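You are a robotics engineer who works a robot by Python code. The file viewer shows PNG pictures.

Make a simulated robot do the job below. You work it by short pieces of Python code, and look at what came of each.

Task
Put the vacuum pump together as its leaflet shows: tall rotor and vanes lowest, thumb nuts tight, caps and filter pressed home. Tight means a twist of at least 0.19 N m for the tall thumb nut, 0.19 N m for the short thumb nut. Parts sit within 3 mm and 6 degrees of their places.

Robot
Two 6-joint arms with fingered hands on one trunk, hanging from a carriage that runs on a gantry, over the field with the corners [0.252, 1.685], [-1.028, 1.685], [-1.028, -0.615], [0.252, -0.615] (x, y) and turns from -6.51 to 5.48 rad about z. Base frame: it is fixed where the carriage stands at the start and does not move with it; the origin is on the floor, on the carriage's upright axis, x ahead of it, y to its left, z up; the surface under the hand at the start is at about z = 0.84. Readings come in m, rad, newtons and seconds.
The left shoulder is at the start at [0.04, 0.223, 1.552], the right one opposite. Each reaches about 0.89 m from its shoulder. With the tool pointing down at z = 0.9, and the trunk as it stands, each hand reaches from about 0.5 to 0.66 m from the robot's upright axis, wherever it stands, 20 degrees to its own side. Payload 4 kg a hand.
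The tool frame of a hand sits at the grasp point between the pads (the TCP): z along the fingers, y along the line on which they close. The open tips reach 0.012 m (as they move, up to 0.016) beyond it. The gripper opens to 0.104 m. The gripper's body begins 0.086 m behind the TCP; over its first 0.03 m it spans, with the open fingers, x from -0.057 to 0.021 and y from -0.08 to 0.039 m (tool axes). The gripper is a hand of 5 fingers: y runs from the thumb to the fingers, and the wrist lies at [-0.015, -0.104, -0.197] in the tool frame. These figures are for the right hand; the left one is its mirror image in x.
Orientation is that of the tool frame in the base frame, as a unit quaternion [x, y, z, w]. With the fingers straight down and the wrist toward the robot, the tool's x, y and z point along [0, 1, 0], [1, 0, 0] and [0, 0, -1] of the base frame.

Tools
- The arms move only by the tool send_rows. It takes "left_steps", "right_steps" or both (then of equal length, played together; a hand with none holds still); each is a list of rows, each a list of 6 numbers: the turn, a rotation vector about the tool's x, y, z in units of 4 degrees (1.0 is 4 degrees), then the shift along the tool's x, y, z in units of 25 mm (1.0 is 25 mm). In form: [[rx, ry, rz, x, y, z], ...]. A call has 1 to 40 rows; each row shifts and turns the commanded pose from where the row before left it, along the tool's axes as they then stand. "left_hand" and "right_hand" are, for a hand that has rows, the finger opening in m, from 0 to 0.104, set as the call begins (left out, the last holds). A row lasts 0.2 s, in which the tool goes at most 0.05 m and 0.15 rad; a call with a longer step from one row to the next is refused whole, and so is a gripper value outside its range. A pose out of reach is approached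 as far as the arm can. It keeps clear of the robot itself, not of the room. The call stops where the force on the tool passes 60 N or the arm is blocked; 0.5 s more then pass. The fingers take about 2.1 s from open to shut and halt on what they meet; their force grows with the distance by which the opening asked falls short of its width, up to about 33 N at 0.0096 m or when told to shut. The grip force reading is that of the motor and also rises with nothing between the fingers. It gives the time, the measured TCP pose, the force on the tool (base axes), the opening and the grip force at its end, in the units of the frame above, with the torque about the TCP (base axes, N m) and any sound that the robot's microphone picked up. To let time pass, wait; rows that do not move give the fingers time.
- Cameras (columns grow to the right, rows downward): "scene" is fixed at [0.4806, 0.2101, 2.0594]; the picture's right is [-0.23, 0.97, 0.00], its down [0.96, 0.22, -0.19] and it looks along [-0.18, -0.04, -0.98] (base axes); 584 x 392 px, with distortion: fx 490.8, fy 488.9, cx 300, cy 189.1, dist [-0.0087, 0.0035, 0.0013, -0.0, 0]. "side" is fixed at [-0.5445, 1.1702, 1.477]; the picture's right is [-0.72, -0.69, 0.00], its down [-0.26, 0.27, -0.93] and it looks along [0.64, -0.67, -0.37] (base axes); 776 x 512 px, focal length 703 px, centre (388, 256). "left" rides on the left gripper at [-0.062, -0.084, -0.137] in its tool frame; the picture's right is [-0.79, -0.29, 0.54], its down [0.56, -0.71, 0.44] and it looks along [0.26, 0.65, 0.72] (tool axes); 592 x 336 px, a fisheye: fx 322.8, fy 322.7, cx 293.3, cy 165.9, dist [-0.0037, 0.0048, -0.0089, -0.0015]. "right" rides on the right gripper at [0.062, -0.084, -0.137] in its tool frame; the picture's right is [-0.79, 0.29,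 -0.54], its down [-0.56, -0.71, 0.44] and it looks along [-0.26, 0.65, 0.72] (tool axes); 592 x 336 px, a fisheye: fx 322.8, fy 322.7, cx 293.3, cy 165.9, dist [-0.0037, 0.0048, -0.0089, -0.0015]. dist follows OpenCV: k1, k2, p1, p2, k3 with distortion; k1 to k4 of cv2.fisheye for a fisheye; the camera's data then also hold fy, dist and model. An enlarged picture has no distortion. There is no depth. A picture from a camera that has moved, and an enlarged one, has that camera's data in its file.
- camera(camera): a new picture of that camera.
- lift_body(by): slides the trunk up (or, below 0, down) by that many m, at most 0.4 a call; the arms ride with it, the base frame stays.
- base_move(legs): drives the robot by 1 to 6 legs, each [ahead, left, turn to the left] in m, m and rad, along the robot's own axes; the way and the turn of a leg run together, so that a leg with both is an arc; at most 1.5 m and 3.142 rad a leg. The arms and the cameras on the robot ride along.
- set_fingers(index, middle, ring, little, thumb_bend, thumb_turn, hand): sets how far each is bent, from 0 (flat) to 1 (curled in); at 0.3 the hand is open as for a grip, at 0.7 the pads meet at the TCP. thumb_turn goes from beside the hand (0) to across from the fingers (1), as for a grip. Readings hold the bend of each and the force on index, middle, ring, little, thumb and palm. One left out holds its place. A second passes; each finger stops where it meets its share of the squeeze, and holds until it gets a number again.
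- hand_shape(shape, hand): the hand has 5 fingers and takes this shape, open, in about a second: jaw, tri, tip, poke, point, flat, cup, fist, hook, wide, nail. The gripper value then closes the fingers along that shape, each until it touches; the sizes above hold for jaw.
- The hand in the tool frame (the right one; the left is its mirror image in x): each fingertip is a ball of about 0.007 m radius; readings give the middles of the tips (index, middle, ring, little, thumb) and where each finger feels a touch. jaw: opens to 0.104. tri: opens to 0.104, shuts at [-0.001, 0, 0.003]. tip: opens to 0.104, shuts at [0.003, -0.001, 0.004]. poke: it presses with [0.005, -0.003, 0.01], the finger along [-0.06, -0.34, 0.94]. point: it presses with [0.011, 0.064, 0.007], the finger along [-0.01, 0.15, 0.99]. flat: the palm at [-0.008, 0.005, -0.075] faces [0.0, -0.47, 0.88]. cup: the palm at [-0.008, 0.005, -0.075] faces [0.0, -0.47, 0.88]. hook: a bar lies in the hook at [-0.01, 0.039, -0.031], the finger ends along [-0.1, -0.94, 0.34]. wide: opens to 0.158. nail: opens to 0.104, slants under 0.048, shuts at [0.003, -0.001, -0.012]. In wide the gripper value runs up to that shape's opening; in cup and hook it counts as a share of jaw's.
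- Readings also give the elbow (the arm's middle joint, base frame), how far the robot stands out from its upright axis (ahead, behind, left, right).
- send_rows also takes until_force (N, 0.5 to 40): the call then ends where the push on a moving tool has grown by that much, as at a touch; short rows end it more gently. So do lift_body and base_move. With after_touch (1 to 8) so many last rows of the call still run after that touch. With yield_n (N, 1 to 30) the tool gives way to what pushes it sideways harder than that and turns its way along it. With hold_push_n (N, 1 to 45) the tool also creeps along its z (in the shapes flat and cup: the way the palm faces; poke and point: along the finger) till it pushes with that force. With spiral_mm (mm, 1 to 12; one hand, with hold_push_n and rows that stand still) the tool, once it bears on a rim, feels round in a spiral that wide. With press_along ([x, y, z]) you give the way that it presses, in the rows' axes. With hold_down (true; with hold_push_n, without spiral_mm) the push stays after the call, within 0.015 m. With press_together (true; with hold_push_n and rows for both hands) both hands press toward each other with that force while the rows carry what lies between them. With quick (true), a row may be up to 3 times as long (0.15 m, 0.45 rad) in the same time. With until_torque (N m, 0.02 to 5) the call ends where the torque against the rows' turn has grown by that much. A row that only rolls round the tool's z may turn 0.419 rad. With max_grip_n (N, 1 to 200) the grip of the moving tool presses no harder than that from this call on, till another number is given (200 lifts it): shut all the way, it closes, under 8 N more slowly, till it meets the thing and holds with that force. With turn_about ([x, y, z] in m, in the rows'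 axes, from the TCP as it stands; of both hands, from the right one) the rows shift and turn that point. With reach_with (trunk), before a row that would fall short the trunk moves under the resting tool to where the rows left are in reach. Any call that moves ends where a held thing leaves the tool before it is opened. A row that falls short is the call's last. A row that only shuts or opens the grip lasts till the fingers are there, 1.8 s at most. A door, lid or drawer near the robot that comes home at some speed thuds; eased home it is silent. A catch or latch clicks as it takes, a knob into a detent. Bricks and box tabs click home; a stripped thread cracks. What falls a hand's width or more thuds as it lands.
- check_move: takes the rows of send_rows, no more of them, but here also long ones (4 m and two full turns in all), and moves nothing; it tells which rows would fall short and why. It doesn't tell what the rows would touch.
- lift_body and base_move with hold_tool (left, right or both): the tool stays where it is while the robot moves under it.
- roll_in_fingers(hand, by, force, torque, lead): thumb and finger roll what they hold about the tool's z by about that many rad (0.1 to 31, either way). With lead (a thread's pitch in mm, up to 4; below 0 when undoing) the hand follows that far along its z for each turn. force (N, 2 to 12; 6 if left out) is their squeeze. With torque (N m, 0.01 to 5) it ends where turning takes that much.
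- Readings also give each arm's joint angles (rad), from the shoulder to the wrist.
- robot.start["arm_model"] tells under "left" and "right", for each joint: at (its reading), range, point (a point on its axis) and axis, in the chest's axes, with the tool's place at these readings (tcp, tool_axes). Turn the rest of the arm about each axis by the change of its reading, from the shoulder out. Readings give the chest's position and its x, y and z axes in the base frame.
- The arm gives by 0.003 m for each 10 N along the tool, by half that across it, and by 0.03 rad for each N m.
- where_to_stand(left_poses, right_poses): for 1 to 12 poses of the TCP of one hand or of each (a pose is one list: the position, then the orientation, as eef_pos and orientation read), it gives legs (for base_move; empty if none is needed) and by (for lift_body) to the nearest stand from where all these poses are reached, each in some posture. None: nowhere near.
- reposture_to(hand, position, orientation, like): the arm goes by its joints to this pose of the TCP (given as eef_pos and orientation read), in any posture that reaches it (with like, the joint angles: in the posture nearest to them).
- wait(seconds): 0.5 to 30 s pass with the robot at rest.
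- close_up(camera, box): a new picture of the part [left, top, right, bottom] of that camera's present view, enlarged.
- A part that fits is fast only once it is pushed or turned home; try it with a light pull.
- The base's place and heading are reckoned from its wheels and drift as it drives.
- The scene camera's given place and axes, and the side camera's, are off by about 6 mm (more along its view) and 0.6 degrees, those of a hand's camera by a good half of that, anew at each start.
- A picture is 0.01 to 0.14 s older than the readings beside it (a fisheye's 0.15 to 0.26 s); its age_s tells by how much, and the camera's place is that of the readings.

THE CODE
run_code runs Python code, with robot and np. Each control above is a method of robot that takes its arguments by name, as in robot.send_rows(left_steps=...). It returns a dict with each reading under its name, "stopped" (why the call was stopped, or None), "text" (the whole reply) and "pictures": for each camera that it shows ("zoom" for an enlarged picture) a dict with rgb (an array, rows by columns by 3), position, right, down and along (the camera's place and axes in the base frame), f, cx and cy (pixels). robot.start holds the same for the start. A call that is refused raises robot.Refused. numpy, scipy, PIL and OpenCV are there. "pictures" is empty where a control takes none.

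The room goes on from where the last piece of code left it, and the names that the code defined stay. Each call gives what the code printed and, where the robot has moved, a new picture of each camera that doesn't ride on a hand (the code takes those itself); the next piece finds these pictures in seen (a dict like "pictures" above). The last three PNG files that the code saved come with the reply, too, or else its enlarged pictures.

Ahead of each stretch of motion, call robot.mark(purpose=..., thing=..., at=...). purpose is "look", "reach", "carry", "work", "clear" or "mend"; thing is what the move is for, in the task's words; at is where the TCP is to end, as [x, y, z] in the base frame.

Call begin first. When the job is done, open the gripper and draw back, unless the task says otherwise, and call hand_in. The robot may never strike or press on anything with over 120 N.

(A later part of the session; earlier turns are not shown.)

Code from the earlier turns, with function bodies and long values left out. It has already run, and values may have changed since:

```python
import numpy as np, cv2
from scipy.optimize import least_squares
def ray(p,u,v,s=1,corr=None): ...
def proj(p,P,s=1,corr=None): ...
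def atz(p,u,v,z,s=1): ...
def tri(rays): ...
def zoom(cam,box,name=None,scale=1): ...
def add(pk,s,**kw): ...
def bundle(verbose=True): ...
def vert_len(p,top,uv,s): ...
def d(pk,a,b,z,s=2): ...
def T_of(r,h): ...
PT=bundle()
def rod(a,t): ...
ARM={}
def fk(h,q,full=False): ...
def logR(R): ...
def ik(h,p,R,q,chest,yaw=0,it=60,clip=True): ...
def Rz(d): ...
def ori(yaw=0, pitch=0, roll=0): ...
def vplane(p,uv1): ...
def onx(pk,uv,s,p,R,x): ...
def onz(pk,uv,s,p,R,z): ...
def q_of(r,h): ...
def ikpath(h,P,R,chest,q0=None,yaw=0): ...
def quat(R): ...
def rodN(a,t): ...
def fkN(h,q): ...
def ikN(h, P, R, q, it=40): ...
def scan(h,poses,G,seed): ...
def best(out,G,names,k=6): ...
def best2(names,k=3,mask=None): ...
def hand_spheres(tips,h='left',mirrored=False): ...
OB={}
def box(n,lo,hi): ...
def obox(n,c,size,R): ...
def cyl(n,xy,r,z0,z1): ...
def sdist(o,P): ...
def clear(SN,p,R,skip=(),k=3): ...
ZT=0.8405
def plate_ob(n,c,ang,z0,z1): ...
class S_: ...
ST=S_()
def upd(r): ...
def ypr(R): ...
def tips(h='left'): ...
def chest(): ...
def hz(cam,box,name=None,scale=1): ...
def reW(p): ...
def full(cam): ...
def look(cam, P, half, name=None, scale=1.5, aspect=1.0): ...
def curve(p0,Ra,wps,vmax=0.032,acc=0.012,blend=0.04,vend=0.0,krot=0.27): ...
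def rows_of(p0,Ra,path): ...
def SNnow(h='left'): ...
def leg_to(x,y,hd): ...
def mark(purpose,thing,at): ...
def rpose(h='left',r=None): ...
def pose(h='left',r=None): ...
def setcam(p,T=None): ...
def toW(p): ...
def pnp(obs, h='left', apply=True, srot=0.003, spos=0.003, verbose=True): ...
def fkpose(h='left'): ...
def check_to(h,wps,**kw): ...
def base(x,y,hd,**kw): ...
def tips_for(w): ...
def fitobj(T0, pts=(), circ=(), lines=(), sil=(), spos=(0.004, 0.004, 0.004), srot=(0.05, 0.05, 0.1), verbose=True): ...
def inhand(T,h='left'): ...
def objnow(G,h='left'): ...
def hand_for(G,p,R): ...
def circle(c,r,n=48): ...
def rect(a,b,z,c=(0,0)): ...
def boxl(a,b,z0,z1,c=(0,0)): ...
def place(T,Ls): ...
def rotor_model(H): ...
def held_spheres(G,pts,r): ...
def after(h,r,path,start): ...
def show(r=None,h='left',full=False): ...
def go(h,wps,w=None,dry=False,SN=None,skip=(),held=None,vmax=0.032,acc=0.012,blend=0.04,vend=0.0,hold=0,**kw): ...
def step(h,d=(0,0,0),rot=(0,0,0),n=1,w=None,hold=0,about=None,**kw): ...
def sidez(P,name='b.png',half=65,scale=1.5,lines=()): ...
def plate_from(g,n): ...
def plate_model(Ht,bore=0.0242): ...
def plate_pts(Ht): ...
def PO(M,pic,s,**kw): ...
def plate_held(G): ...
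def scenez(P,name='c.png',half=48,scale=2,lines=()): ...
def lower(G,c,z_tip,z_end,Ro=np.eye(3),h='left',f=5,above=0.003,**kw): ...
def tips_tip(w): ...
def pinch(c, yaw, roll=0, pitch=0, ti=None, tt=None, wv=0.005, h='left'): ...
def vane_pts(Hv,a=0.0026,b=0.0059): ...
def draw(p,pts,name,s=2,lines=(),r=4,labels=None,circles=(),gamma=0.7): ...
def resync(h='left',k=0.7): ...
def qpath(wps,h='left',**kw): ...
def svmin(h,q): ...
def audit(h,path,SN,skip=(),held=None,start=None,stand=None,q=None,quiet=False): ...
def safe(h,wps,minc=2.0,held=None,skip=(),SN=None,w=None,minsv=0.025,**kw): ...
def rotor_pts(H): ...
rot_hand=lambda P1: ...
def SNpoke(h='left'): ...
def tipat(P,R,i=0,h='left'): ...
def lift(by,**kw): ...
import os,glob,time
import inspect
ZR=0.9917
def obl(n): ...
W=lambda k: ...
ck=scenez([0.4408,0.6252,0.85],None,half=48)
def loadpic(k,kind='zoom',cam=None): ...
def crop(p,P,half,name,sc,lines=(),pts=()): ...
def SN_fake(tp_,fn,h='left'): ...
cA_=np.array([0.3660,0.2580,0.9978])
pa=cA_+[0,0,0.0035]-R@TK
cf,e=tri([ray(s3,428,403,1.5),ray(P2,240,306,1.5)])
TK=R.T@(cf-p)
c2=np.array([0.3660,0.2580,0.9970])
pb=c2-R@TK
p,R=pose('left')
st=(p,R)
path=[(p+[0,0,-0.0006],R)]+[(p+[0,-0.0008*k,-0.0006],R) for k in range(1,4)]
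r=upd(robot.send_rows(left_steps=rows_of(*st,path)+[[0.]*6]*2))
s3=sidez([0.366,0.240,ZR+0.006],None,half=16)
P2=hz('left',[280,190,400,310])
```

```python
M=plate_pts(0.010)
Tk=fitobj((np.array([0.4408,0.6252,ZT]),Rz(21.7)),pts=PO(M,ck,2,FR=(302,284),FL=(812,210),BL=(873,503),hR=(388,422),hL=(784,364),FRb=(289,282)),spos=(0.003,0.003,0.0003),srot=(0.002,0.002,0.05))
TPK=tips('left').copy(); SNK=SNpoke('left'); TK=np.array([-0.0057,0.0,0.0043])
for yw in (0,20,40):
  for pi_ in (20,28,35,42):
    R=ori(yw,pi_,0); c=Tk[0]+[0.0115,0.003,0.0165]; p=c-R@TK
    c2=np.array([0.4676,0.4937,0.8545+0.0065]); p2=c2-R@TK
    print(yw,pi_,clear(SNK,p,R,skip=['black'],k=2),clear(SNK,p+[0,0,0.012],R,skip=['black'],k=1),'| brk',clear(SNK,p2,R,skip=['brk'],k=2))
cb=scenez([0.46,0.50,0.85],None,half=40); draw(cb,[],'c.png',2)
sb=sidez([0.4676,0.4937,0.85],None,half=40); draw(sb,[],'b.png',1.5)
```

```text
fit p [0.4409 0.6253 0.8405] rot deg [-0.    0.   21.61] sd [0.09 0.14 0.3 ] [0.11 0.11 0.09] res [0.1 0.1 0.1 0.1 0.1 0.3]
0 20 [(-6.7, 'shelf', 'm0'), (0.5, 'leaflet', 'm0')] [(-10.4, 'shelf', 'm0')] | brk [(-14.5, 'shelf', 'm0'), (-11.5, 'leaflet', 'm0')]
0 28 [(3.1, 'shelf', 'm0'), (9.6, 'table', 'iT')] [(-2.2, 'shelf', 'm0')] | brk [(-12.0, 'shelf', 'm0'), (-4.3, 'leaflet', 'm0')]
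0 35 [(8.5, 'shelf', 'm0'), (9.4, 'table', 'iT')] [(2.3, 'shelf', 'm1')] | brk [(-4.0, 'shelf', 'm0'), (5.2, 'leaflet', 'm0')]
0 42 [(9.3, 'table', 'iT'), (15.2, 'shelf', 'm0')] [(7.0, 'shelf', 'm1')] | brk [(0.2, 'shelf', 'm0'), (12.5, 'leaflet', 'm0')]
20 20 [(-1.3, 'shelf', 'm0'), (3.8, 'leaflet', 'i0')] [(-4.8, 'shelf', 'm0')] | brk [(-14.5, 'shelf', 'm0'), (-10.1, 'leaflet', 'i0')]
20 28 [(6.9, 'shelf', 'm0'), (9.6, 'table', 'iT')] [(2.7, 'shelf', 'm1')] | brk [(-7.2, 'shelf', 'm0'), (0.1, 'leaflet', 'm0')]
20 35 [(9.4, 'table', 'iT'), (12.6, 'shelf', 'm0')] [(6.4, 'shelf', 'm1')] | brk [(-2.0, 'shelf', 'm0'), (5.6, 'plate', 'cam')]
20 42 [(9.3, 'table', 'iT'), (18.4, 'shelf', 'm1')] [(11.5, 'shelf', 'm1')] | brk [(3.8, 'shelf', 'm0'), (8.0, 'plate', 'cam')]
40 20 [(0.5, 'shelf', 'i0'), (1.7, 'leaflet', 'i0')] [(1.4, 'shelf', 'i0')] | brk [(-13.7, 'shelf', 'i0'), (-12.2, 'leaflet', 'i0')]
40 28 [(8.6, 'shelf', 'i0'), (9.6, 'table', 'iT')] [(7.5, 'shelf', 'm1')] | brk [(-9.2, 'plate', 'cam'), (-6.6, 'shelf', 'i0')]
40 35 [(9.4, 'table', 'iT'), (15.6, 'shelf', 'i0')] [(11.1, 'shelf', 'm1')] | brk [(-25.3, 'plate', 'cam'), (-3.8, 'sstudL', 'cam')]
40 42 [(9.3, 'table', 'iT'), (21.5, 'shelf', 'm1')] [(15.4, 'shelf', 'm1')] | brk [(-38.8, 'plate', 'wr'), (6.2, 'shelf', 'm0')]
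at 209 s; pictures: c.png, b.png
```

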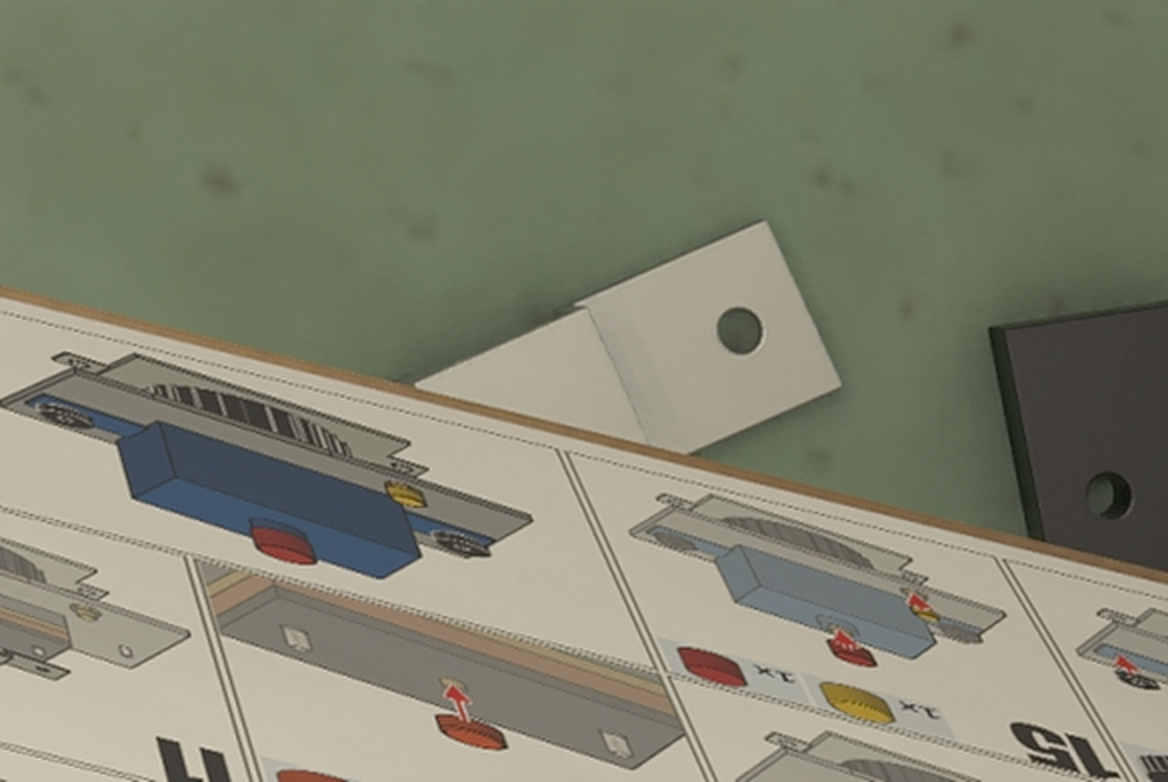

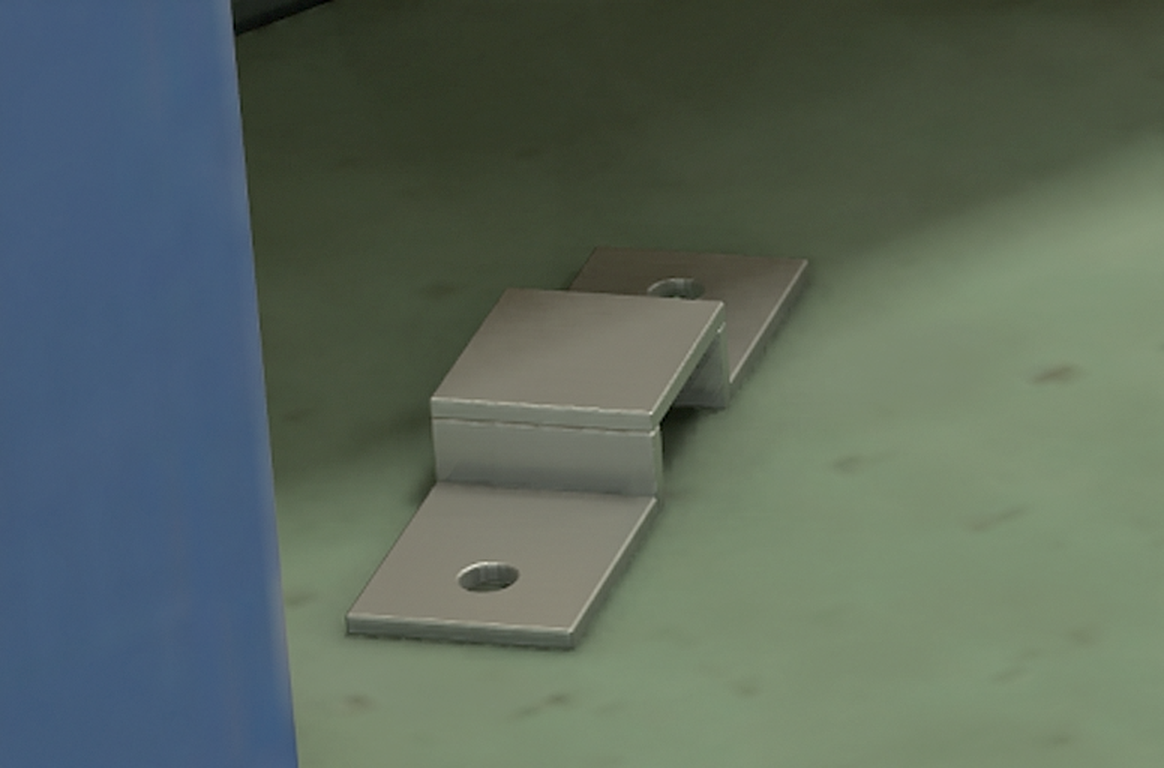

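```python
def brk_pts(a=0.015,b=0.0518,hb=0.0155,t=0.003,H=0.0145):
    return dict(FL=(-a,b,t),BL=(a,b,t),FR=(-a,-b,t),BR=(a,-b,t),FLb=(-a,b,0),BLb=(a,b,0),FRb=(-a,-b,0),BRb=(a,-b,0),hL=(0,0.04,t),hR=(0,-0.04,t),HFL=(-a,hb,H),HBL=(a,hb,H),HFR=(-a,-hb,H),HBR=(a,-hb,H),WFL=(-a,hb,t),WBL=(a,hb,t))
ob=[(sb,1.5,dict(BL=(347,615),FL=(574,629),BLb=(347,633),FLb=(573,648),hL=(488,576),HBL=(431,400),HFL=(653,413),HBR=(508,288),HFR=(725,301),BR=(597,247),FR=(808,259),hR=(676,289),WBL=(436,481),WFL=(655,496))),(cb,2,dict(FL=(766,221),BL=(842,385),hL=(739,330),HFL=(586,307)))]
def res(x):
    Mb=brk_pts(*x[4:]); R=Rz(x[3]); o=[]
    for pic,s_,dd in ob:
        for k,uv in dd.items():
            oo,d_=ray(pic,*uv,s_); o.extend(np.cross(x[:3]+R@np.array(Mb[k])-oo,d_)*1000)
    return o
sol=least_squares(res,[0.4676,0.4937,ZT,36,0.015,0.0518,0.0155,0.003,0.0145],x_scale=[1e-3]*3+[1]+[1e-3]*5); print(sol.x,np.abs(sol.fun).max())
BK=sol.x.copy(); MB=brk_pts(*BK[4:]); Tb=(BK[:3],Rz(BK[3]))
ce=scenez([0.25,0.52,0.84],None,half=48); draw(ce,[[0.236,y,ZT] for y in np.arange(0.42,0.65,0.02)],'c.png',2)
def scan2(h,poses,G,seeds=None):
    res={}
    for n,(p,R) in poses.items():
        c=np.cos(np.radians(G[:,2])); s=np.sin(np.radians(G[:,2])); Rc=np.zeros((len(G),3,3)); Rc[:,0,0]=c;Rc[:,0,1]=-s;Rc[:,1,0]=s;Rc[:,1,1]=c;Rc[:,2,2]=1
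        P=np.einsum('nji,nj->ni',Rc,np.array(p)-G[:,[0,1,3]]); RR=np.einsum('nji,jk->nik',Rc,R)
        q,e,m,sv,pt=ikN(h,P,RR,seeds if seeds is not None else q_of(ST.last,h))
        j2=q[:,1]*(1 if h=='left' else -1)
        res[n]=dict(q=q,e=e,m=m,sv=sv,score=np.where(e<5e-4,np.minimum(np.minimum(m/0.3,sv/0.06),1.5),-1))
    return res
print(ARM['left']['rng'].T,ARM['right']['rng'].T,ARM['left']['q0'],ARM['right']['q0'],q_of(ST.last,'right'))
```

```text
[ 0.4676  0.4936  0.8409 36.4075  0.0147  0.0517  0.0158  0.0026  0.0144] 0.3314270275859843
[[-1.1519 -0.17    0.0349 -2.8623 -2.0071 -3.002 ]
 [ 2.9671  2.5656  2.5133  2.8623  2.0071  3.002 ]] [[-1.1519 -0.17    0.0349 -2.8623 -2.0071 -3.002 ]
 [ 2.9671  2.5656  2.5133  2.8623  2.0071  3.002 ]] [-0.411   0.9554  2.3387  0.4606 -1.1271  0.6789] [-0.6669  0.3568  2.4456  0.0993 -1.1191  0.3023] [-0.668  0.358  2.445  0.099 -1.117  0.304]
at 209 s; pictures: c.png
```

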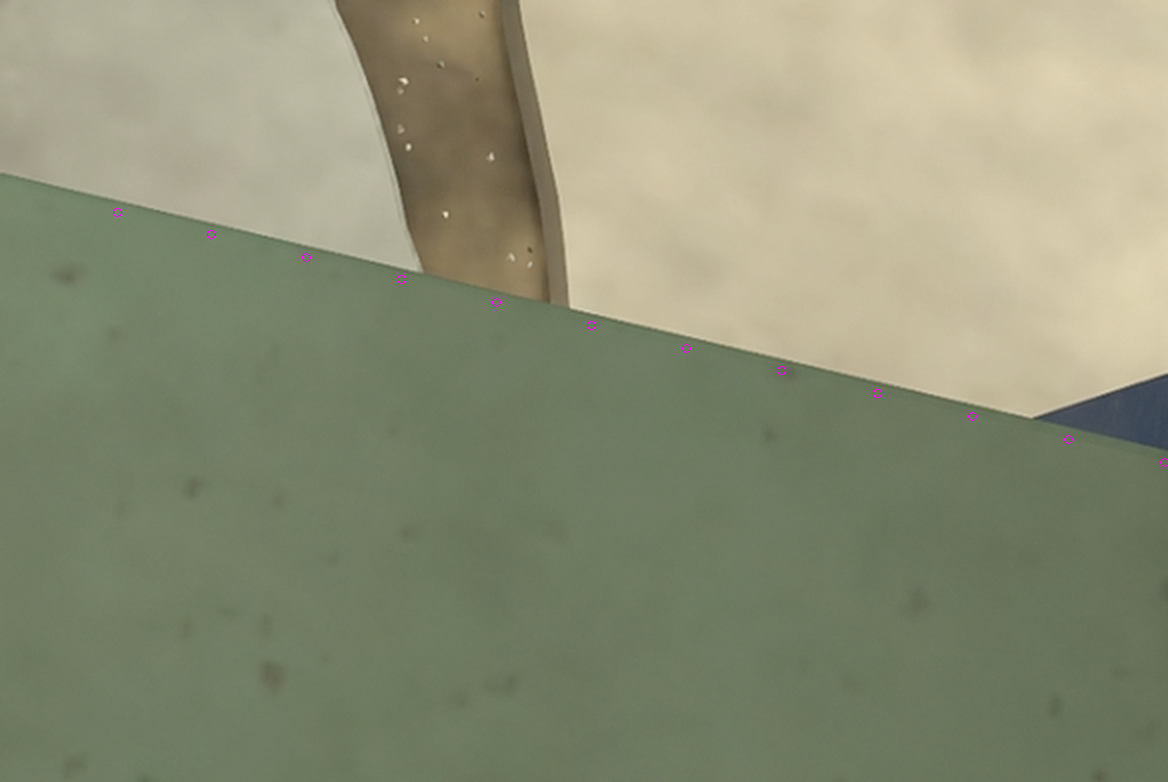

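```python
XE=0.2335; print(OB['table'])
RP=ori(22,33,0)
poses=dict(K1=(np.array([0.4505,0.632,0.857])-RP@TK,RP),K1h=(np.array([0.42,0.62,0.88]),RP),K2=(np.array([0.267,0.52,0.857]),ori(22,20,0)),Gk=(np.array([0.258,0.51,0.85]),ori(21,4,0)),
 C1=(np.array([0.28,0.42,1.0]),ori(10,4,0)),Ph=(np.array([0.3627,0.24,1.045]),ori(0,4,0)),Pl=(np.array([0.3627,0.24,1.0]),ori(0,4,0)),
 V=(np.array([0.2733,0.0225,0.852]),ori(-10,0,0)),Vh=(np.array([0.30,0.10,1.03]),ori(0,0,0)),
 B1=(np.array([0.444,0.526,0.853]),ori(10,30,0)),B2=(np.array([0.38,0.606,0.853]),ori(10,25,0)),Bg=(np.array([0.405,0.575,0.857]),ori(30,0,0)),Bh=(np.array([0.37,0.42,1.0]),ori(15,0,0)))
G_=np.array([(x,y,hd,z) for x in np.arange(-0.42,-0.11,0.04) for y in np.arange(-0.16,0.41,0.04) for hd in np.arange(-60,13,8) for z in (1.30,1.374,1.44)])
t0=time.time(); out2=scan2('left',poses,G_,np.array([0.2,0.6,1.4,0.5,-0.9,0.2])); print(len(G_),time.time()-t0)
def rank(names,k=6,mask=None,res=None,G=None):
    res=res or out2; G=G_ if G is None else G
    S=np.min([res[n]['score'] for n in names],0)+0.02*np.mean([res[n]['score'] for n in names],0)
    if mask is not None: S=np.where(mask,S,-9)
    for i in np.argsort(-S)[:k]: print(np.round(G[i],3),round(S[i],2),{n:round(float(res[n]['score'][i]),2) for n in names})
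rank(list(poses)); print(); rank([n for n in poses if n[0]!='V']); print(); rank(list(poses),mask=G_[:,3]==1.374)
```

```text
('b', array([ 0.4205, -0.244 ,  0.8203]), array([0.1845, 0.956 , 0.0202]), array([[1., 0., 0.],
       [0., 1., 0.],
       [0., 0., 1.]]))
3600 31.498844385147095
[ -0.34   0.4  -60.     1.44] 0.54 {'K1': 0.91, 'K1h': 1.3, 'K2': 1.5, 'Gk': 1.5, 'C1': 0.51, 'Ph': 1.5, 'Pl': 1.5, 'V': 0.55, 'Vh': 0.91, 'B1': 0.92, 'B2': 1.09, 'Bg': 1.5, 'Bh': 0.67}
[ -0.3    0.4  -60.     1.44] 0.41 {'K1': 1.2, 'K1h': 1.5, 'K2': 1.5, 'Gk': 1.5, 'C1': 0.68, 'Ph': 1.5, 'Pl': 1.5, 'V': 0.39, 'Vh': 0.65, 'B1': 1.15, 'B2': 1.26, 'Bg': 1.5, 'Bh': 0.45}
[ -0.34   0.36 -52.     1.44] 0.32 {'K1': 0.71, 'K1h': 1.11, 'K2': 1.5, 'Gk': 1.5, 'C1': 1.01, 'Ph': 1.5, 'Pl': 1.5, 'V': 0.3, 'Vh': 0.52, 'B1': 0.73, 'B2': 0.87, 'Bg': 1.5, 'Bh': 1.29}
[ -0.42   0.32 -44.     1.3 ] 0.27 {'K1': 0.88, 'K1h': 1.34, 'K2': 1.47, 'Gk': 1.04, 'C1': 0.33, 'Ph': 1.45, 'Pl': 1.5, 'V': 0.24, 'Vh': 0.57, 'B1': 0.9, 'B2': 1.05, 'Bg': 1.23, 'Bh': 1.33}
[ -0.34   0.32 -52.     1.44] 0.22 {'K1': 0.56, 'K1h': 0.99, 'K2': 1.5, 'Gk': 1.5, 'C1': 0.2, 'Ph': 1.5, 'Pl': 1.5, 'V': 0.39, 'Vh': 0.72, 'B1': 0.65, 'B2': 0.75, 'Bg': 1.4, 'Bh': 0.82}
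[ -0.3    0.32 -52.     1.44] 0.21 {'K1': 0.88, 'K1h': 1.22, 'K2': 1.5, 'Gk': 1.5, 'C1': 0.33, 'Ph': 1.5, 'Pl': 1.5, 'V': 0.19, 'Vh': 0.44, 'B1': 0.88, 'B2': 0.95, 'Bg': 1.5, 'Bh': 0.5}

[ -0.3    0.4  -52.     1.44] 1.05 {'K1': 1.11, 'K1h': 1.41, 'K2': 1.5, 'Gk': 1.5, 'C1': 1.4, 'Ph': 1.18, 'Pl': 1.13, 'B1': 1.02, 'B2': 1.15, 'Bg': 1.5, 'Bh': 1.5}
[ -0.42   0.36 -44.     1.3 ] 1.03 {'K1': 1.03, 'K1h': 1.44, 'K2': 1.5, 'Gk': 1.43, 'C1': 1.05, 'Ph': 1.39, 'Pl': 1.37, 'B1': 1.0, 'B2': 1.27, 'Bg': 1.34, 'Bh': 1.35}
[ -0.26   0.36 -52.     1.44] 1.01 {'K1': 1.23, 'K1h': 1.49, 'K2': 1.5, 'Gk': 1.5, 'C1': 0.99, 'Ph': 1.24, 'Pl': 1.18, 'B1': 1.14, 'B2': 1.19, 'Bg': 1.5, 'Bh': 0.99}
[ -0.34    0.36  -44.      1.374] 0.99 {'K1': 1.09, 'K1h': 1.41, 'K2': 1.5, 'Gk': 1.5, 'C1': 1.19, 'Ph': 1.04, 'Pl': 1.02, 'B1': 0.97, 'B2': 1.14, 'Bg': 1.5, 'Bh': 1.46}
[ -0.3    0.36 -52.     1.44] 0.99 {'K1': 1.01, 'K1h': 1.33, 'K2': 1.5, 'Gk': 1.5, 'C1': 1.01, 'Ph': 1.5, 'Pl': 1.43, 'B1': 0.96, 'B2': 1.05, 'Bg': 1.5, 'Bh': 1.12}
[ -0.42   0.4  -44.     1.3 ] 0.98 {'K1': 1.13, 'K1h': 1.5, 'K2': 1.5, 'Gk': 1.5, 'C1': 0.95, 'Ph': 1.12, 'Pl': 1.11, 'B1': 1.06, 'B2': 1.46, 'Bg': 1.42, 'Bh': 1.31}

[ -0.34    0.4   -52.      1.374] 0.16 {'K1': 1.34, 'K1h': 1.5, 'K2': 1.5, 'Gk': 1.5, 'C1': 0.79, 'Ph': 1.41, 'Pl': 1.43, 'V': 0.14, 'Vh': 0.33, 'B1': 1.22, 'B2': 1.4, 'Bg': 1.49, 'Bh': 1.11}
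[ -0.38    0.32  -44.      1.374] 0.14 {'K1': 0.65, 'K1h': 1.07, 'K2': 1.5, 'Gk': 1.5, 'C1': 0.85, 'Ph': 1.5, 'Pl': 1.48, 'V': 0.12, 'Vh': 0.36, 'B1': 0.62, 'B2': 0.8, 'Bg': 1.39, 'Bh': 1.46}
[ -0.42    0.32  -44.      1.374] 0.02 {'K1': 0.21, 'K1h': 0.74, 'K2': 1.5, 'Gk': 1.5, 'C1': 1.1, 'Ph': 1.5, 'Pl': 1.5, 'V': 0.0, 'Vh': 0.57, 'B1': 0.33, 'B2': 0.53, 'Bg': 0.95, 'Bh': 1.5}
[ -0.38    0.4   -52.      1.374] -0.98 {'K1': 1.06, 'K1h': 1.42, 'K2': 1.5, 'Gk': 1.5, 'C1': 0.86, 'Ph': 1.5, 'Pl': 1.5, 'V': -1.0, 'Vh': 0.57, 'B1': 0.98, 'B2': 1.24, 'Bg': 1.45, 'Bh': 1.31}
[ -0.3     0.4   -52.      1.374] -0.98 {'K1': 1.5, 'K1h': 1.5, 'K2': 1.5, 'Gk': 1.5, 'C1': 0.81, 'Ph': 1.21, 'Pl': 1.2, 'V': -1.0, 'Vh': 0.06, 'B1': 1.4, 'B2': 1.5, 'Bg': 1.4, 'Bh': 0.92}
[ -0.42    0.4   -52.      1.374] -0.98 {'K1': 0.65, 'K1h': 1.14, 'K2': 1.5, 'Gk': 1.5, 'C1': 1.02, 'Ph': 1.5, 'Pl': 1.5, 'V': -1.0, 'Vh': 0.77, 'B1': 0.64, 'B2': 1.02, 'Bg': 1.2, 'Bh': 1.48}
at 209 s; pictures: none, as the robot has not moved
```

```python
box('table',[XE,-1.2,0.8],[0.605,0.712,ZT])
def rel2(p,R,A,B):
    # pose that rides along from stand A=(x,y,hd) to stand B
    Q=Rz(B[2]-A[2]); return np.r_[B[0],B[1],0]+Q@(np.array(p)-np.r_[A[0],A[1],0]),Q@R
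def stand_now():
    c,y=chest(); return (c[0],c[1],np.degrees(y))
def ride(B,hands,A=None,n=30,skip=()):
    # clearance of hands {h:(p,R,SN)} and arms along the arc to stand B
    A=A or stand_now(); th=np.radians(B[2]-A[2]); d=(Rz(-A[2])@np.r_[B[0]-A[0],B[1]-A[1],0])[:2]
    def Mx(t): return np.array([[np.sin(t),np.cos(t)-1],[1-np.cos(t),np.sin(t)]])/t if abs(t)>1e-6 else np.eye(2)
    leg=np.linalg.solve(Mx(th),d); out={}
    for h,(p,R,SN) in hands.items():
        w=[];tr=[]
        q,e,m,pt=ik(h,p,R,q_of(ST.last,h),np.r_[A[0],A[1],chest()[0][2]],np.radians(A[2]))
        Aarm=np.array([[*(pt[2]*(1-u)+pt[4]*u),0.07-0.02*u] for u in np.linspace(0,1,6)]+[[*(pt[0]*(1-u)+pt[2]*u),0.08] for u in np.linspace(0,1,4)])
        for t in np.linspace(0,1,n):
            xy=np.r_[A[0],A[1],0]+Rz(A[2])@np.r_[Mx(th*t)@leg*t,0]; S=(xy[0],xy[1],A[2]+np.degrees(th*t))
            pp,RR=rel2(p,R,A,S); w+=clear(SN,pp,RR,skip,k=2); tr.append(pp)
            o,Q=rel2(np.zeros(3),np.eye(3),A,S); w+=clear((Aarm,['arm']*10),o,Q,skip,k=1)
        seen_=set();o=[]
        for x in sorted(w):
            if x[1] not in seen_: seen_.add(x[1]); o.append(x)
        print(h,o[:3],'mid',np.round(tr[n//2],3),'end',np.round(tr[-1],3),np.round(ypr(RR),1)); out[h]=o
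    return out
S1=(-0.34,0.36,-44); A=stand_now()
ST.cur['right']=rpose('right')
pe,Re=np.array([0.385,0.60,1.06]),ori(12,18,0)
ps,Rs=rel2(pe,Re,S1,A); print(ps,ypr(Rs))
p0,R0_=pose('left')
wps=[(p0+[0,0,0.035],R0_),(ps,Rs)]
go('left',wps,dry='check',SN=SNK,blend=0.025,skip=['stack','shaft'])
qe=ST.aud['q']; print(qe)
ride(S1,{'left':(ps,Rs,SNK),'right':(*pose('right'),SNnow('right'))})
K1p,K1R=poses['K1']
path=curve(pe,Re,[(K1p+[-0.05,-0.015,0.035],K1R),(K1p+[0,0,0.010],K1R)],blend=0.04)
audit('left',path,SNK,start=(pe,Re),stand=(np.array([-0.34,0.36,1.374]),np.radians(-44)),q=qe)
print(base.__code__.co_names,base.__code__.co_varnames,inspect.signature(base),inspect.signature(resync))
```

```text
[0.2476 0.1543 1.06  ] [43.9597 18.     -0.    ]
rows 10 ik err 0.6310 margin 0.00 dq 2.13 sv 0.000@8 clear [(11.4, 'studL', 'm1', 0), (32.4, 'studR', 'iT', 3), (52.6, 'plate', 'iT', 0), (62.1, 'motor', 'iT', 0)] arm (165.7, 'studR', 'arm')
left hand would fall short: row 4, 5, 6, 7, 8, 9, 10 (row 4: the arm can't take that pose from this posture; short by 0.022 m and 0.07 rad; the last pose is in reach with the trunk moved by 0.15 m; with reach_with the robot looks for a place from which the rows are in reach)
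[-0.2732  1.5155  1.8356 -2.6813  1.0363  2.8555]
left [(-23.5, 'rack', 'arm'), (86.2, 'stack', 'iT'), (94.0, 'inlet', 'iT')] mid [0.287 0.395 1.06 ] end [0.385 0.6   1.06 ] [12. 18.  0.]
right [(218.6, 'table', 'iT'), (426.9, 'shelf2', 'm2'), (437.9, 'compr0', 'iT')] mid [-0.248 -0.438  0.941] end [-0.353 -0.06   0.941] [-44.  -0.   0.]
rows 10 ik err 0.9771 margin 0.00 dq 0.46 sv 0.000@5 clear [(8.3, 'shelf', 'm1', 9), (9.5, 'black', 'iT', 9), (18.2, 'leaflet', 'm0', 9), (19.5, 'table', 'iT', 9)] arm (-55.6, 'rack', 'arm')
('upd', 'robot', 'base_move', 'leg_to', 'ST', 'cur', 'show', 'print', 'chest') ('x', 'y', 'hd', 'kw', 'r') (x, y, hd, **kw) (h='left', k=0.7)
at 209 s; pictures: scene, side
```

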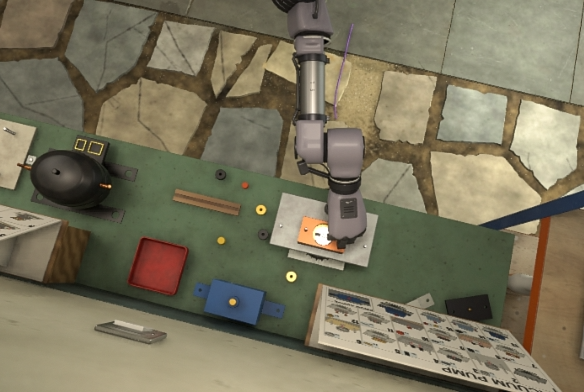

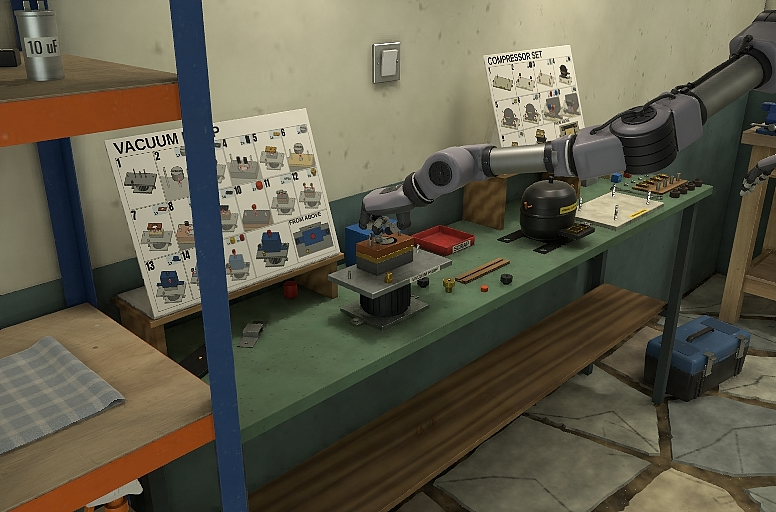

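```python
qK=out2['K1']['q'][np.argmin(np.abs(G_-[-0.34,0.36,-44,1.374]).sum(1))]; print(qK)
cand=[]
for x in (0.33,0.37,0.41):
  for y in (0.44,0.48,0.52,0.56):
    for yw,pi_ in ((-10,5),(0,5),(-10,15),(5,15),(-20,5),(-20,15)):
        pe,Re=np.array([x,y,1.05]),ori(yw,pi_,0); ps,Rs=rel2(pe,Re,S1,A)
        path=curve(p0,R0_,[(p0+[0,0,0.04],R0_),(ps,Rs)],blend=0.025); q=q_of(ST.last,'left'); c_,y_=chest(); sv=9;em=0
        for p,R in path:
            q,e,m,pt=ik('left',p,R,q,c_,y_,it=20); sv=min(sv,svmin('left',q)); em=max(em,e)
            if em>1e-3: break
        if em<1e-3: cand.append((round(np.linalg.norm(ps-p0)+np.linalg.norm(pe-K1p),3),round(sv,3),x,y,yw,pi_,np.round(q,2).tolist()))
for c in sorted([c for c in cand if c[1]>0.028])[:10]: print(c)
```

```text
[-0.1377  0.684   0.9577 -0.9054 -0.6636  2.0851]
at 209 s; pictures: none, as the robot has not moved
```

```python
print(len(cand),sorted(cand,key=lambda c:-c[1])[:5])
q=q_of(ST.last,'left'); print(q,svmin('left',q))
for dz in (0.02,0.04):
    q2,e,m,pt=ik('left',p0+[0,0,dz],R0_,q,c_,y_); print(dz,q2,e,svmin('left',q2))
for n in poses:
    i=np.argmin(np.abs(G_-[-0.34,0.36,-44,1.374]).sum(1)); print(n,np.round(out2[n]['q'][i],2),round(out2[n]['sv'][i],3))
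```

```text
0 []
[-0.007  1.147  1.086  1.157 -0.461  0.155] 0.038479053117778036
0.02 [-0.0875  1.2135  1.1481  1.1547 -0.4388  0.2583] 3.101118405187727e-08 0.0358895695356508
0.04 [-0.1681  1.2896  1.1956  1.1736 -0.4099  0.3471] 6.177363733056925e-07 0.030671634943455824
K1 [-0.14  0.68  0.96 -0.91 -0.66  2.09] 0.066
K1h [-0.25  0.69  1.19 -0.79 -0.8   1.99] 0.085
K2 [-0.42  0.43  1.69 -0.66 -1.1   1.65] 0.117
Gk [-0.4   0.53  1.79 -0.24 -1.2   1.46] 0.117
C1 [-0.15  0.57  2.12 -0.07 -1.59  1.13] 0.071
Ph [ 0.48  0.14  1.6  -0.33 -1.53  0.66] 0.14
Pl [ 0.42  0.14  1.53 -0.34 -1.41  0.71] 0.14
V [ 0.7  -0.17  0.55 -0.76 -0.87  1.08] 0.055
Vh [ 0.63 -0.17  1.3  -0.62 -1.47  0.76] 0.133
B1 [-0.05  0.58  1.03 -0.93 -0.56  1.87] 0.058
B2 [-0.42  0.74  1.29 -0.71 -0.61  1.96] 0.068
Bg [-0.05  0.72  1.3   0.1  -1.1   1.35] 0.102
Bh [ 0.12  0.62  1.78  0.06 -1.57  1.07] 0.094
at 209 s; pictures: none, as the robot has not moved
```

```python
print(A,S1,p0)
def trace(h,wps,start=None,stand=None,q=None,every=2,**kw):
    s0=start or pose(h); path=curve(*s0,[(np.array(p,float),R) for p,R in wps],**kw); c_,y_=stand or chest(); q=q_of(ST.last,h) if q is None else q
    for i,(p,R) in enumerate(path):
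        q,e,m,pt=ik(h,p,R,q,c_,y_)
        if i%every==0 or i==len(path)-1: print(i,np.round(p,3),np.round(ypr(R)),np.round(q,2),'e %.4f m %.2f sv %.3f'%(e,m.min(),svmin(h,q)),'elbow',np.round(pt[2],2))
    return q
pe,Re=np.array([0.37,0.46,1.05]),ori(-15,5,0); ps,Rs=rel2(pe,Re,S1,A); print(ps,ypr(Rs))
trace('left',[(p0+[0,0,0.04],ori(20,8,0)),(ps,Rs)],every=1,blend=0.025)
```

```text
(np.float64(-0.2405), np.float64(-0.4331), np.float64(-12.040333746121341)) (-0.34, 0.36, -44) [0.3624 0.2571 1.0003]
[0.3089 0.0276 1.05  ] [16.9597  5.     -0.    ]
0 [0.362 0.257 1.005] [20. 14. -4.] [-0.02  1.16  1.1   1.13 -0.48  0.19] e 0.0000 m 1.07 sv 0.039 elbow [-0.06  0.08  1.24]
1 [0.362 0.257 1.017] [20. 12. -3.] [-0.01  1.18  1.13  1.08 -0.55  0.24] e 0.0000 m 1.09 sv 0.041 elbow [-0.06  0.08  1.24]
2 [0.361 0.252 1.036] [20.  9. -1.] [-0.01  1.21  1.18  1.03 -0.65  0.31] e 0.0000 m 1.15 sv 0.040 elbow [-0.06  0.09  1.25]
3 [0.355 0.224 1.042] [20.  8.  0.] [-0.2   1.32  1.34  0.98 -0.6   0.56] e 0.0000 m 0.95 sv 0.028 elbow [-0.07  0.1   1.28]
4 [0.348 0.195 1.043] [19.  7.  0.] [-0.48  1.48  1.47  0.9  -0.46  0.9 ] e 0.0308 m 0.67 sv 0.001 elbow [-0.05  0.11  1.37]
5 [0.341 0.166 1.044] [19.  7.  0.] [-0.44  1.44  1.61  0.89 -0.57  0.9 ] e 0.0780 m 0.71 sv 0.006 elbow [-0.04  0.1   1.38]
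6 [0.334 0.136 1.045] [18.  6.  0.] [-0.4   1.39  1.73  0.86 -0.67  0.9 ] e 0.1006 m 0.75 sv 0.012 elbow [-0.05  0.11  1.37]
7 [0.327 0.107 1.047] [18.  6.  0.] [-0.36  1.34  1.83  0.82 -0.77  0.9 ] e 0.1090 m 0.68 sv 0.017 elbow [-0.06  0.11  1.36]
8 [0.321 0.078 1.048] [18.  6.  0.] [-0.31  1.27  1.92  0.77 -0.88  0.9 ] e 0.1051 m 0.59 sv 0.023 elbow [-0.06  0.11  1.35]
9 [0.314 0.051 1.049] [17.  5.  0.] [-0.26  1.2   1.99  0.7  -0.98  0.9 ] e 0.0920 m 0.53 sv 0.028 elbow [-0.07  0.11  1.33]
10 [0.31  0.034 1.05 ] [17.  5.  0.] [-0.23  1.15  2.02  0.65 -1.05  0.9 ] e 0.0780 m 0.49 sv 0.032 elbow [-0.08  0.11  1.31]
11 [0.309 0.028 1.05 ] [17.  5. -0.] [-0.66  1.63  2.02  0.54 -0.69  1.5 ] e 0.0707 m 0.49 sv 0.029 elbow [-0.09  0.11  1.3 ]
at 209 s; pictures: none, as the robot has not moved
```

```python
S1b=(-0.30,0.40,-52)
c_,y_=chest(); cz=c_+[0,0,0.066]; pz=p0+[0,0,0.066]
for pe,Re in ((np.array([0.38,0.50,1.04]),ori(-15,8,0)),(np.array([0.38,0.56,1.03]),ori(-10,8,0))):
    ps,Rs=rel2(pe,Re,S1b,A); print(ps,ypr(Rs))
    trace('left',[(ps,Rs)],start=(pz,R0_),stand=(cz,y_),every=2)
print('hold_tool')
def holdtrace(h,p,R,B,z,q,n=10):
    A=stand_now(); th=np.radians(B[2]-A[2]); d=(Rz(-A[2])@np.r_[B[0]-A[0],B[1]-A[1],0])[:2]
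    def Mx(t): return np.array([[np.sin(t),np.cos(t)-1],[1-np.cos(t),np.sin(t)]])/t if abs(t)>1e-6 else np.eye(2)
    leg=np.linalg.solve(Mx(th),d)
    for i,t in enumerate(np.linspace(0,1,3*n+1)):
        xy=np.r_[A[0],A[1],z]+Rz(A[2])@np.r_[Mx(th*t)@leg*t,0]
        q,e,m,pt=ik(h,p,R,q,xy,np.radians(A[2])+th*t)
        if i%3==0: print(round(t,1),np.round(q,2),'e %.4f m %.2f sv %.3f'%(e,m.min(),svmin(h,q)))
    return q
holdtrace('left',pz,R0_,S1b,1.44,q_of(ST.last,'left'))
```

```text
[0.2165 0.0803 1.04  ] [24.9597  8.     -0.    ]
0 [0.358 0.252 1.066] [20. 15. -5.] [-0.09  1.17  1.14  1.1  -0.43  0.27] e 0.0000 m 1.07 sv 0.037 elbow [-0.07  0.08  1.3 ]
2 [0.328 0.216 1.06 ] [21. 13. -4.] [-0.52  1.32  1.34  0.53 -0.23  1.16] e 0.0000 m 0.63 sv 0.016 elbow [-0.1   0.11  1.35]
4 [0.289 0.169 1.053] [22. 11. -3.] [-0.88  1.51  1.34 -0.44 -0.17  2.42] e 0.0274 m 0.27 sv 0.002 elbow [-0.09  0.11  1.39]
6 [0.25  0.121 1.046] [24. 10. -1.] [-0.97  1.52  1.65 -0.22 -0.41  2.21] e 0.0747 m 0.18 sv 0.010 elbow [-0.11  0.11  1.38]
8 [0.221 0.086 1.041] [25.  8. -0.] [-1.01  1.51  1.85 -0.23 -0.59  2.21] e 0.0917 m 0.14 sv 0.016 elbow [-0.12  0.11  1.37]
9 [0.216 0.08  1.04 ] [25.  8. -0.] [-1.02  1.51  1.88 -0.23 -0.62  2.21] e 0.0924 m 0.13 sv 0.017 elbow [-0.12  0.11  1.37]
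[0.178  0.1263 1.03  ] [29.9597  8.      0.    ]
0 [0.357 0.253 1.065] [20. 15. -5.] [-0.09  1.17  1.14  1.11 -0.42  0.27] e 0.0000 m 1.06 sv 0.037 elbow [-0.07  0.08  1.3 ]
2 [0.319 0.227 1.058] [22. 13. -4.] [-0.59  1.35  1.3   0.4  -0.17  1.34] e 0.0000 m 0.56 sv 0.011 elbow [-0.1   0.11  1.36]
4 [0.27  0.192 1.048] [25. 11. -3.] [-0.84  1.43  1.3  -0.35 -0.16  2.28] e 0.0313 m 0.31 sv 0.002 elbow [-0.09  0.11  1.4 ]
6 [0.221 0.157 1.038] [28. 10. -1.] [-1.    1.42  1.52 -0.32 -0.28  2.28] e 0.0929 m 0.15 sv 0.001 elbow [-0.09  0.11  1.4 ]
8 [0.183 0.13  1.031] [30.  8. -0.] [-1.09  1.37  1.68 -0.35 -0.31  2.28] e 0.1555 m 0.07 sv 0.002 elbow [-0.11  0.12  1.4 ]
9 [0.178 0.126 1.03 ] [30.  8.  0.] [-1.09  1.36  1.71 -0.36 -0.31  2.28] e 0.1630 m 0.06 sv 0.002 elbow [-0.11  0.12  1.4 ]
hold_tool
0.0 [-0.02  1.15  1.09  1.15 -0.45  0.17] e 0.0000 m 1.06 sv 0.038
0.1 [-0.3   1.21  1.31  0.66 -0.37  0.88] e 0.0000 m 0.86 sv 0.032
0.2 [-0.47  1.27  1.44  0.27 -0.42  1.43] e 0.0000 m 0.68 sv 0.023
0.3 [-0.52  1.28  1.58  0.13 -0.59  1.65] e 0.0000 m 0.63 sv 0.020
0.4 [-0.42  1.15  1.71  0.11 -0.82  1.56] e 0.0000 m 0.73 sv 0.038
0.5 [-0.27  0.96  1.79  0.04 -1.04  1.43] e 0.0000 m 0.72 sv 0.062
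0.6 [-0.14  0.76  1.83 -0.08 -1.22  1.31] e 0.0000 m 0.68 sv 0.086
0.7 [-0.02  0.56  1.83 -0.24 -1.34  1.22] e 0.0000 m 0.67 sv 0.106
0.8 [ 0.08  0.38  1.8  -0.41 -1.41  1.17] e 0.0000 m 0.55 sv 0.122
0.9 [ 0.17  0.22  1.73 -0.57 -1.45  1.15] e 0.0000 m 0.39 sv 0.133
1.0 [ 0.25  0.1   1.64 -0.72 -1.47  1.18] e 0.0000 m 0.27 sv 0.139
at 209 s; pictures: none, as the robot has not moved
```

```python
def Mx(t): return np.array([[np.sin(t),np.cos(t)-1],[1-np.cos(t),np.sin(t)]])/t if abs(t)>1e-6 else np.eye(2)
def legs_for(stands,A=None):
    A=A or stand_now(); L=[]
    for B in stands:
        th=np.radians(B[2]-A[2]); d=(Rz(-A[2])@np.r_[B[0]-A[0],B[1]-A[1],0])[:2]; l=np.linalg.solve(Mx(th),d); L.append([float(l[0]),float(l[1]),float(th)]); A=B
    return L
def along_legs(stands,n=12,A=None):
    A=A or stand_now(); out=[]
    for B,l in zip(stands,legs_for(stands,A)):
        for t in np.linspace(0,1,n+1)[1:]:
            xy=np.r_[A[0],A[1],0]+Rz(A[2])@np.r_[Mx(l[2]*t)@np.array(l[:2])*t,0]; out.append((xy[0],xy[1],A[2]+np.degrees(l[2]*t)))
        A=B
    return out
def holdtrace(h,p,R,stands,z,q,every=3):
    svs=[]
    for i,S in enumerate(along_legs(stands)):
        q,e,m,pt=ik(h,p,R,q,np.r_[S[0],S[1],z],np.radians(S[2])); svs.append(svmin(h,q))
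        if every and i%every==every-1: print(np.round(S,2),np.round(q,2),'e %.4f m %.2f sv %.3f'%(e,m.min(),svs[-1]),'elbow',np.round(pt[2],2))
    print('min sv',min(svs)); return q
S1=(-0.30,0.38,-52)
qe=holdtrace('left',pz,R0_,[(-0.35,-0.10,-16),S1],1.44,q_of(ST.last,'left'))
st1=(np.array([-0.30,0.38,1.44]),np.radians(-52))
wK=[(np.array([0.355,0.40,1.06]),ori(20,18,0)),(K1p+[-0.075,-0.04,0.07],ori(22,28,0)),(K1p+[-0.03,-0.008,0.013],K1R),(K1p+[0,0,0.010],K1R)]
qq=trace('left',wK,start=(pz,R0_),stand=st1,q=qe,blend=[0.06,0.06,0.02])
audit('left',curve(pz,R0_,wK,blend=[0.06,0.06,0.02]),SNK,start=(pz,R0_),stand=st1,q=qe)
def los(h,p,R,stand,q,target=(0.3627,0.24,1.01)):
    q,e,m,pt=ik(h,p,R,q,*stand); o=np.array([-0.5445,1.17,1.477]); d=np.array(target)-o; d/=np.linalg.norm(d)
    P=[pt[0]*(1-u)+pt[2]*u for u in np.linspace(0,1,6)]+[pt[2]*(1-u)+pt[4]*u for u in np.linspace(0,1,6)]
    return round(min(np.linalg.norm(np.cross(x-o,d)) for x in P),3)
print(los('left',*poses['Ph'],st1,qe))
```

```text
[ -0.27  -0.35 -13.03] [-0.08  1.08  1.31  0.69 -0.51  0.64] e 0.0000 m 1.07 sv 0.050 elbow [-0.1   0.15  1.28]
[ -0.3   -0.27 -14.02] [ 0.    0.94  1.45  0.44 -0.69  0.77] e 0.0000 m 1.07 sv 0.074 elbow [-0.11  0.2   1.24]
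[ -0.32  -0.18 -15.01] [ 0.13  0.74  1.51  0.24 -0.87  0.76] e 0.0000 m 0.91 sv 0.106 elbow [-0.11  0.23  1.19]
[ -0.35  -0.1  -16.  ] [ 0.26  0.53  1.51  0.04 -0.99  0.71] e 0.0000 m 0.70 sv 0.133 elbow [-0.1   0.24  1.16]
[ -0.37   0.02 -25.  ] [ 0.2   0.47  1.61 -0.14 -1.12  0.89] e 0.0000 m 0.64 sv 0.131 elbow [-0.09  0.31  1.15]
[ -0.36   0.14 -34.  ] [ 0.18  0.37  1.68 -0.32 -1.26  1.01] e 0.0000 m 0.54 sv 0.130 elbow [-0.06  0.36  1.13]
[ -0.34   0.26 -43.  ] [ 0.18  0.26  1.7  -0.5  -1.38  1.1 ] e 0.0000 m 0.43 sv 0.132 elbow [-0.03  0.4   1.12]
[ -0.3    0.38 -52.  ] [ 0.21  0.14  1.7  -0.68 -1.49  1.18] e 0.0000 m 0.31 sv 0.137 elbow [-0.    0.44  1.11]
min sv 0.04053275485592007
0 [0.362 0.265 1.066] [20. 15. -5.] [ 0.19  0.15  1.71 -0.67 -1.49  1.18] e 0.0000 m 0.32 sv 0.137 elbow [-0.    0.44  1.11]
2 [0.36  0.312 1.064] [20. 16. -3.] [ 0.08  0.25  1.81 -0.61 -1.53  1.2 ] e 0.0000 m 0.42 sv 0.129 elbow [0.   0.49 1.11]
4 [0.357 0.374 1.059] [20. 18. -1.] [-0.09  0.41  1.92 -0.51 -1.55  1.29] e 0.0000 m 0.46 sv 0.110 elbow [0.01 0.57 1.12]
6 [0.358 0.432 1.038] [20. 20. -0.] [-0.28  0.57  1.94 -0.44 -1.49  1.48] e 0.0000 m 0.52 sv 0.094 elbow [0.01 0.64 1.15]
8 [0.362 0.484 1.005] [21. 22.  0.] [-0.45  0.67  1.87 -0.45 -1.37  1.7 ] e 0.0000 m 0.64 sv 0.092 elbow [0.01 0.69 1.18]
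10 [0.366 0.536 0.971] [21. 25.  0.] [-0.57  0.72  1.75 -0.52 -1.24  1.9 ] e 0.0000 m 0.58 sv 0.099 elbow [0.01 0.72 1.21]
12 [0.375 0.585 0.935] [22. 28.  0.] [-0.61  0.71  1.56 -0.63 -1.09  2.07] e 0.0000 m 0.54 sv 0.111 elbow [0.   0.72 1.21]
14 [0.401 0.618 0.892] [22. 31. -0.] [-0.5   0.66  1.24 -0.83 -0.91  2.24] e 0.0000 m 0.65 sv 0.092 elbow [0.   0.7  1.19]
16 [0.439 0.634 0.871] [22. 33. -0.] [-0.35  0.65  0.95 -0.98 -0.77  2.37] e 0.0000 m 0.63 sv 0.071 elbow [0.02 0.66 1.17]
17 [0.446 0.636 0.871] [22. 33. -0.] [-0.32  0.65  0.91 -1.   -0.75  2.38] e 0.0000 m 0.62 sv 0.068 elbow [0.03 0.66 1.17]
rows 18 ik err 0.0000 margin 0.32 dq 0.18 sv 0.068@17 clear [(8.3, 'shelf', 'm1', 17), (9.5, 'black', 'iT', 17), (18.2, 'leaflet', 'm0', 17), (19.5, 'table', 'iT', 17)] arm (8.3, 'rack', 'arm')
0.09
at 209 s; pictures: none, as the robot has not moved
```

```python
def armclear(h,q,stand):
    c_,y_=stand; pp,RR,ax,pt=fk(h,q,True); pt=pt@rod([0,0,1],y_).T+c_
    Aa=np.array([[*(pt[2]*(1-u)+pt[4]*u),0.07-0.02*u] for u in np.linspace(0,1,6)]+[[*(pt[0]*(1-u)+pt[2]*u),0.08] for u in np.linspace(0,1,4)]+[[*pt[3],0.06]])
    return clear((Aa,['arm']*11),np.zeros(3),np.eye(3),k=1)[0]
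def evalstand(h,S,z,poses,q0):
    st=(np.array([S[0],S[1],z]),np.radians(S[2])); o={}; cl=(999,)
    for n,(p,R) in poses.items():
        q,e,m,pt=ik(h,p,R,q0,*st); o[n]=round(min(m.min()/0.3,svmin(h,q)/0.06,1.5),2) if e<5e-4 else -1; cl=min(cl,armclear(h,q,st)+(n,))
    return o,cl
P2_=dict(poses); P2_['Km']=(np.array([0.37,0.57,0.94]),ori(15,28,0))
for S,z in (((-0.30,0.38,-52),1.44),((-0.34,0.32,-44),1.44),((-0.32,0.28,-40),1.44),((-0.34,0.32,-44),1.40),((-0.36,0.32,-40),1.374),((-0.30,0.24,-36),1.44),((-0.30,0.28,-44),1.44),((-0.28,0.22,-40),1.44)):
    o,cl=evalstand('left',S,z,P2_,np.array([0.0,0.5,1.5,-0.4,-1.0,1.3])); print(S,z,{k:float(v) for k,v in o.items()},cl,los('left',*poses['Ph'],(np.array([S[0],S[1],z]),np.radians(S[2])),qe))
```

```text
(-0.3, 0.38, -52) 1.44 {'K1': 1.06, 'K1h': 1.37, 'K2': 1.5, 'Gk': 1.5, 'C1': 1.22, 'Ph': 1.34, 'Pl': 1.27, 'V': 0.07, 'Vh': 0.17, 'B1': 0.99, 'B2': 1.1, 'Bg': 1.5, 'Bh': 1.32, 'Km': 1.5} (4.5, 'rack', 'arm', 'Km') 0.09
(-0.34, 0.32, -44) 1.44 {'K1': 0.49, 'K1h': 0.88, 'K2': 1.5, 'Gk': 1.5, 'C1': 1.37, 'Ph': 1.31, 'Pl': 1.25, 'V': 0.05, 'Vh': 0.16, 'B1': 0.55, 'B2': 0.62, 'Bg': 1.45, 'Bh': 1.5, 'Km': 1.45} (49.9, 'rack', 'arm', 'B2') 0.131
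(-0.32, 0.28, -40) 1.44 {'K1': 0.48, 'K1h': 0.81, 'K2': 1.5, 'Gk': 1.5, 'C1': 1.29, 'Ph': 1.2, 'Pl': 1.15, 'V': -1.0, 'Vh': -1.0, 'B1': 0.54, 'B2': 0.54, 'Bg': 1.5, 'Bh': 1.5, 'Km': 1.32} (56.1, 'rack', 'arm', 'B2') 0.138
(-0.34, 0.32, -44) 1.4 {'K1': 0.79, 'K1h': 1.14, 'K2': 1.5, 'Gk': 1.5, 'C1': 0.96, 'Ph': 1.36, 'Pl': 1.3, 'V': -1.0, 'Vh': 0.13, 'B1': 0.73, 'B2': 0.83, 'Bg': 1.5, 'Bh': 1.42, 'Km': 1.5} (38.0, 'rack', 'arm', 'Km') 0.122
(-0.36, 0.32, -40) 1.374 {'K1': 0.74, 'K1h': 1.11, 'K2': 1.5, 'Gk': 1.5, 'C1': 1.24, 'Ph': 1.09, 'Pl': 1.06, 'V': -1.0, 'Vh': -1.0, 'B1': 0.67, 'B2': 0.84, 'Bg': 1.5, 'Bh': 1.5, 'Km': 1.5} (51.6, 'rack', 'arm', 'B2') 0.135
(-0.3, 0.24, -36) 1.44 {'K1': 0.16, 'K1h': 0.74, 'K2': 1.39, 'Gk': 1.5, 'C1': 1.19, 'Ph': 1.12, 'Pl': 1.07, 'V': -1.0, 'Vh': -1.0, 'B1': 0.52, 'B2': 0.48, 'Bg': 1.5, 'Bh': 1.5, 'Km': 1.18} (62.0, 'rack', 'arm', 'B2') 0.146
(-0.3, 0.28, -44) 1.44 {'K1': 0.66, 'K1h': 0.99, 'K2': 1.5, 'Gk': 1.5, 'C1': 0.82, 'Ph': 1.49, 'Pl': 1.41, 'V': -1.0, 'Vh': 0.08, 'B1': 0.68, 'B2': 0.71, 'Bg': 1.5, 'Bh': 1.19, 'Km': 1.48} (37.9, 'rack', 'arm', 'B2') 0.116
(-0.28, 0.22, -40) 1.44 {'K1': 0.12, 'K1h': 0.84, 'K2': 1.44, 'Gk': 1.5, 'C1': 0.0, 'Ph': 1.5, 'Pl': 1.5, 'V': -1.0, 'Vh': -1.0, 'B1': 0.61, 'B2': 0.22, 'Bg': 1.49, 'Bh': 0.89, 'Km': 1.3} (9.8, 'rack', 'arm', 'C1') 0.122
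at 209 s; pictures: none, as the robot has not moved
```

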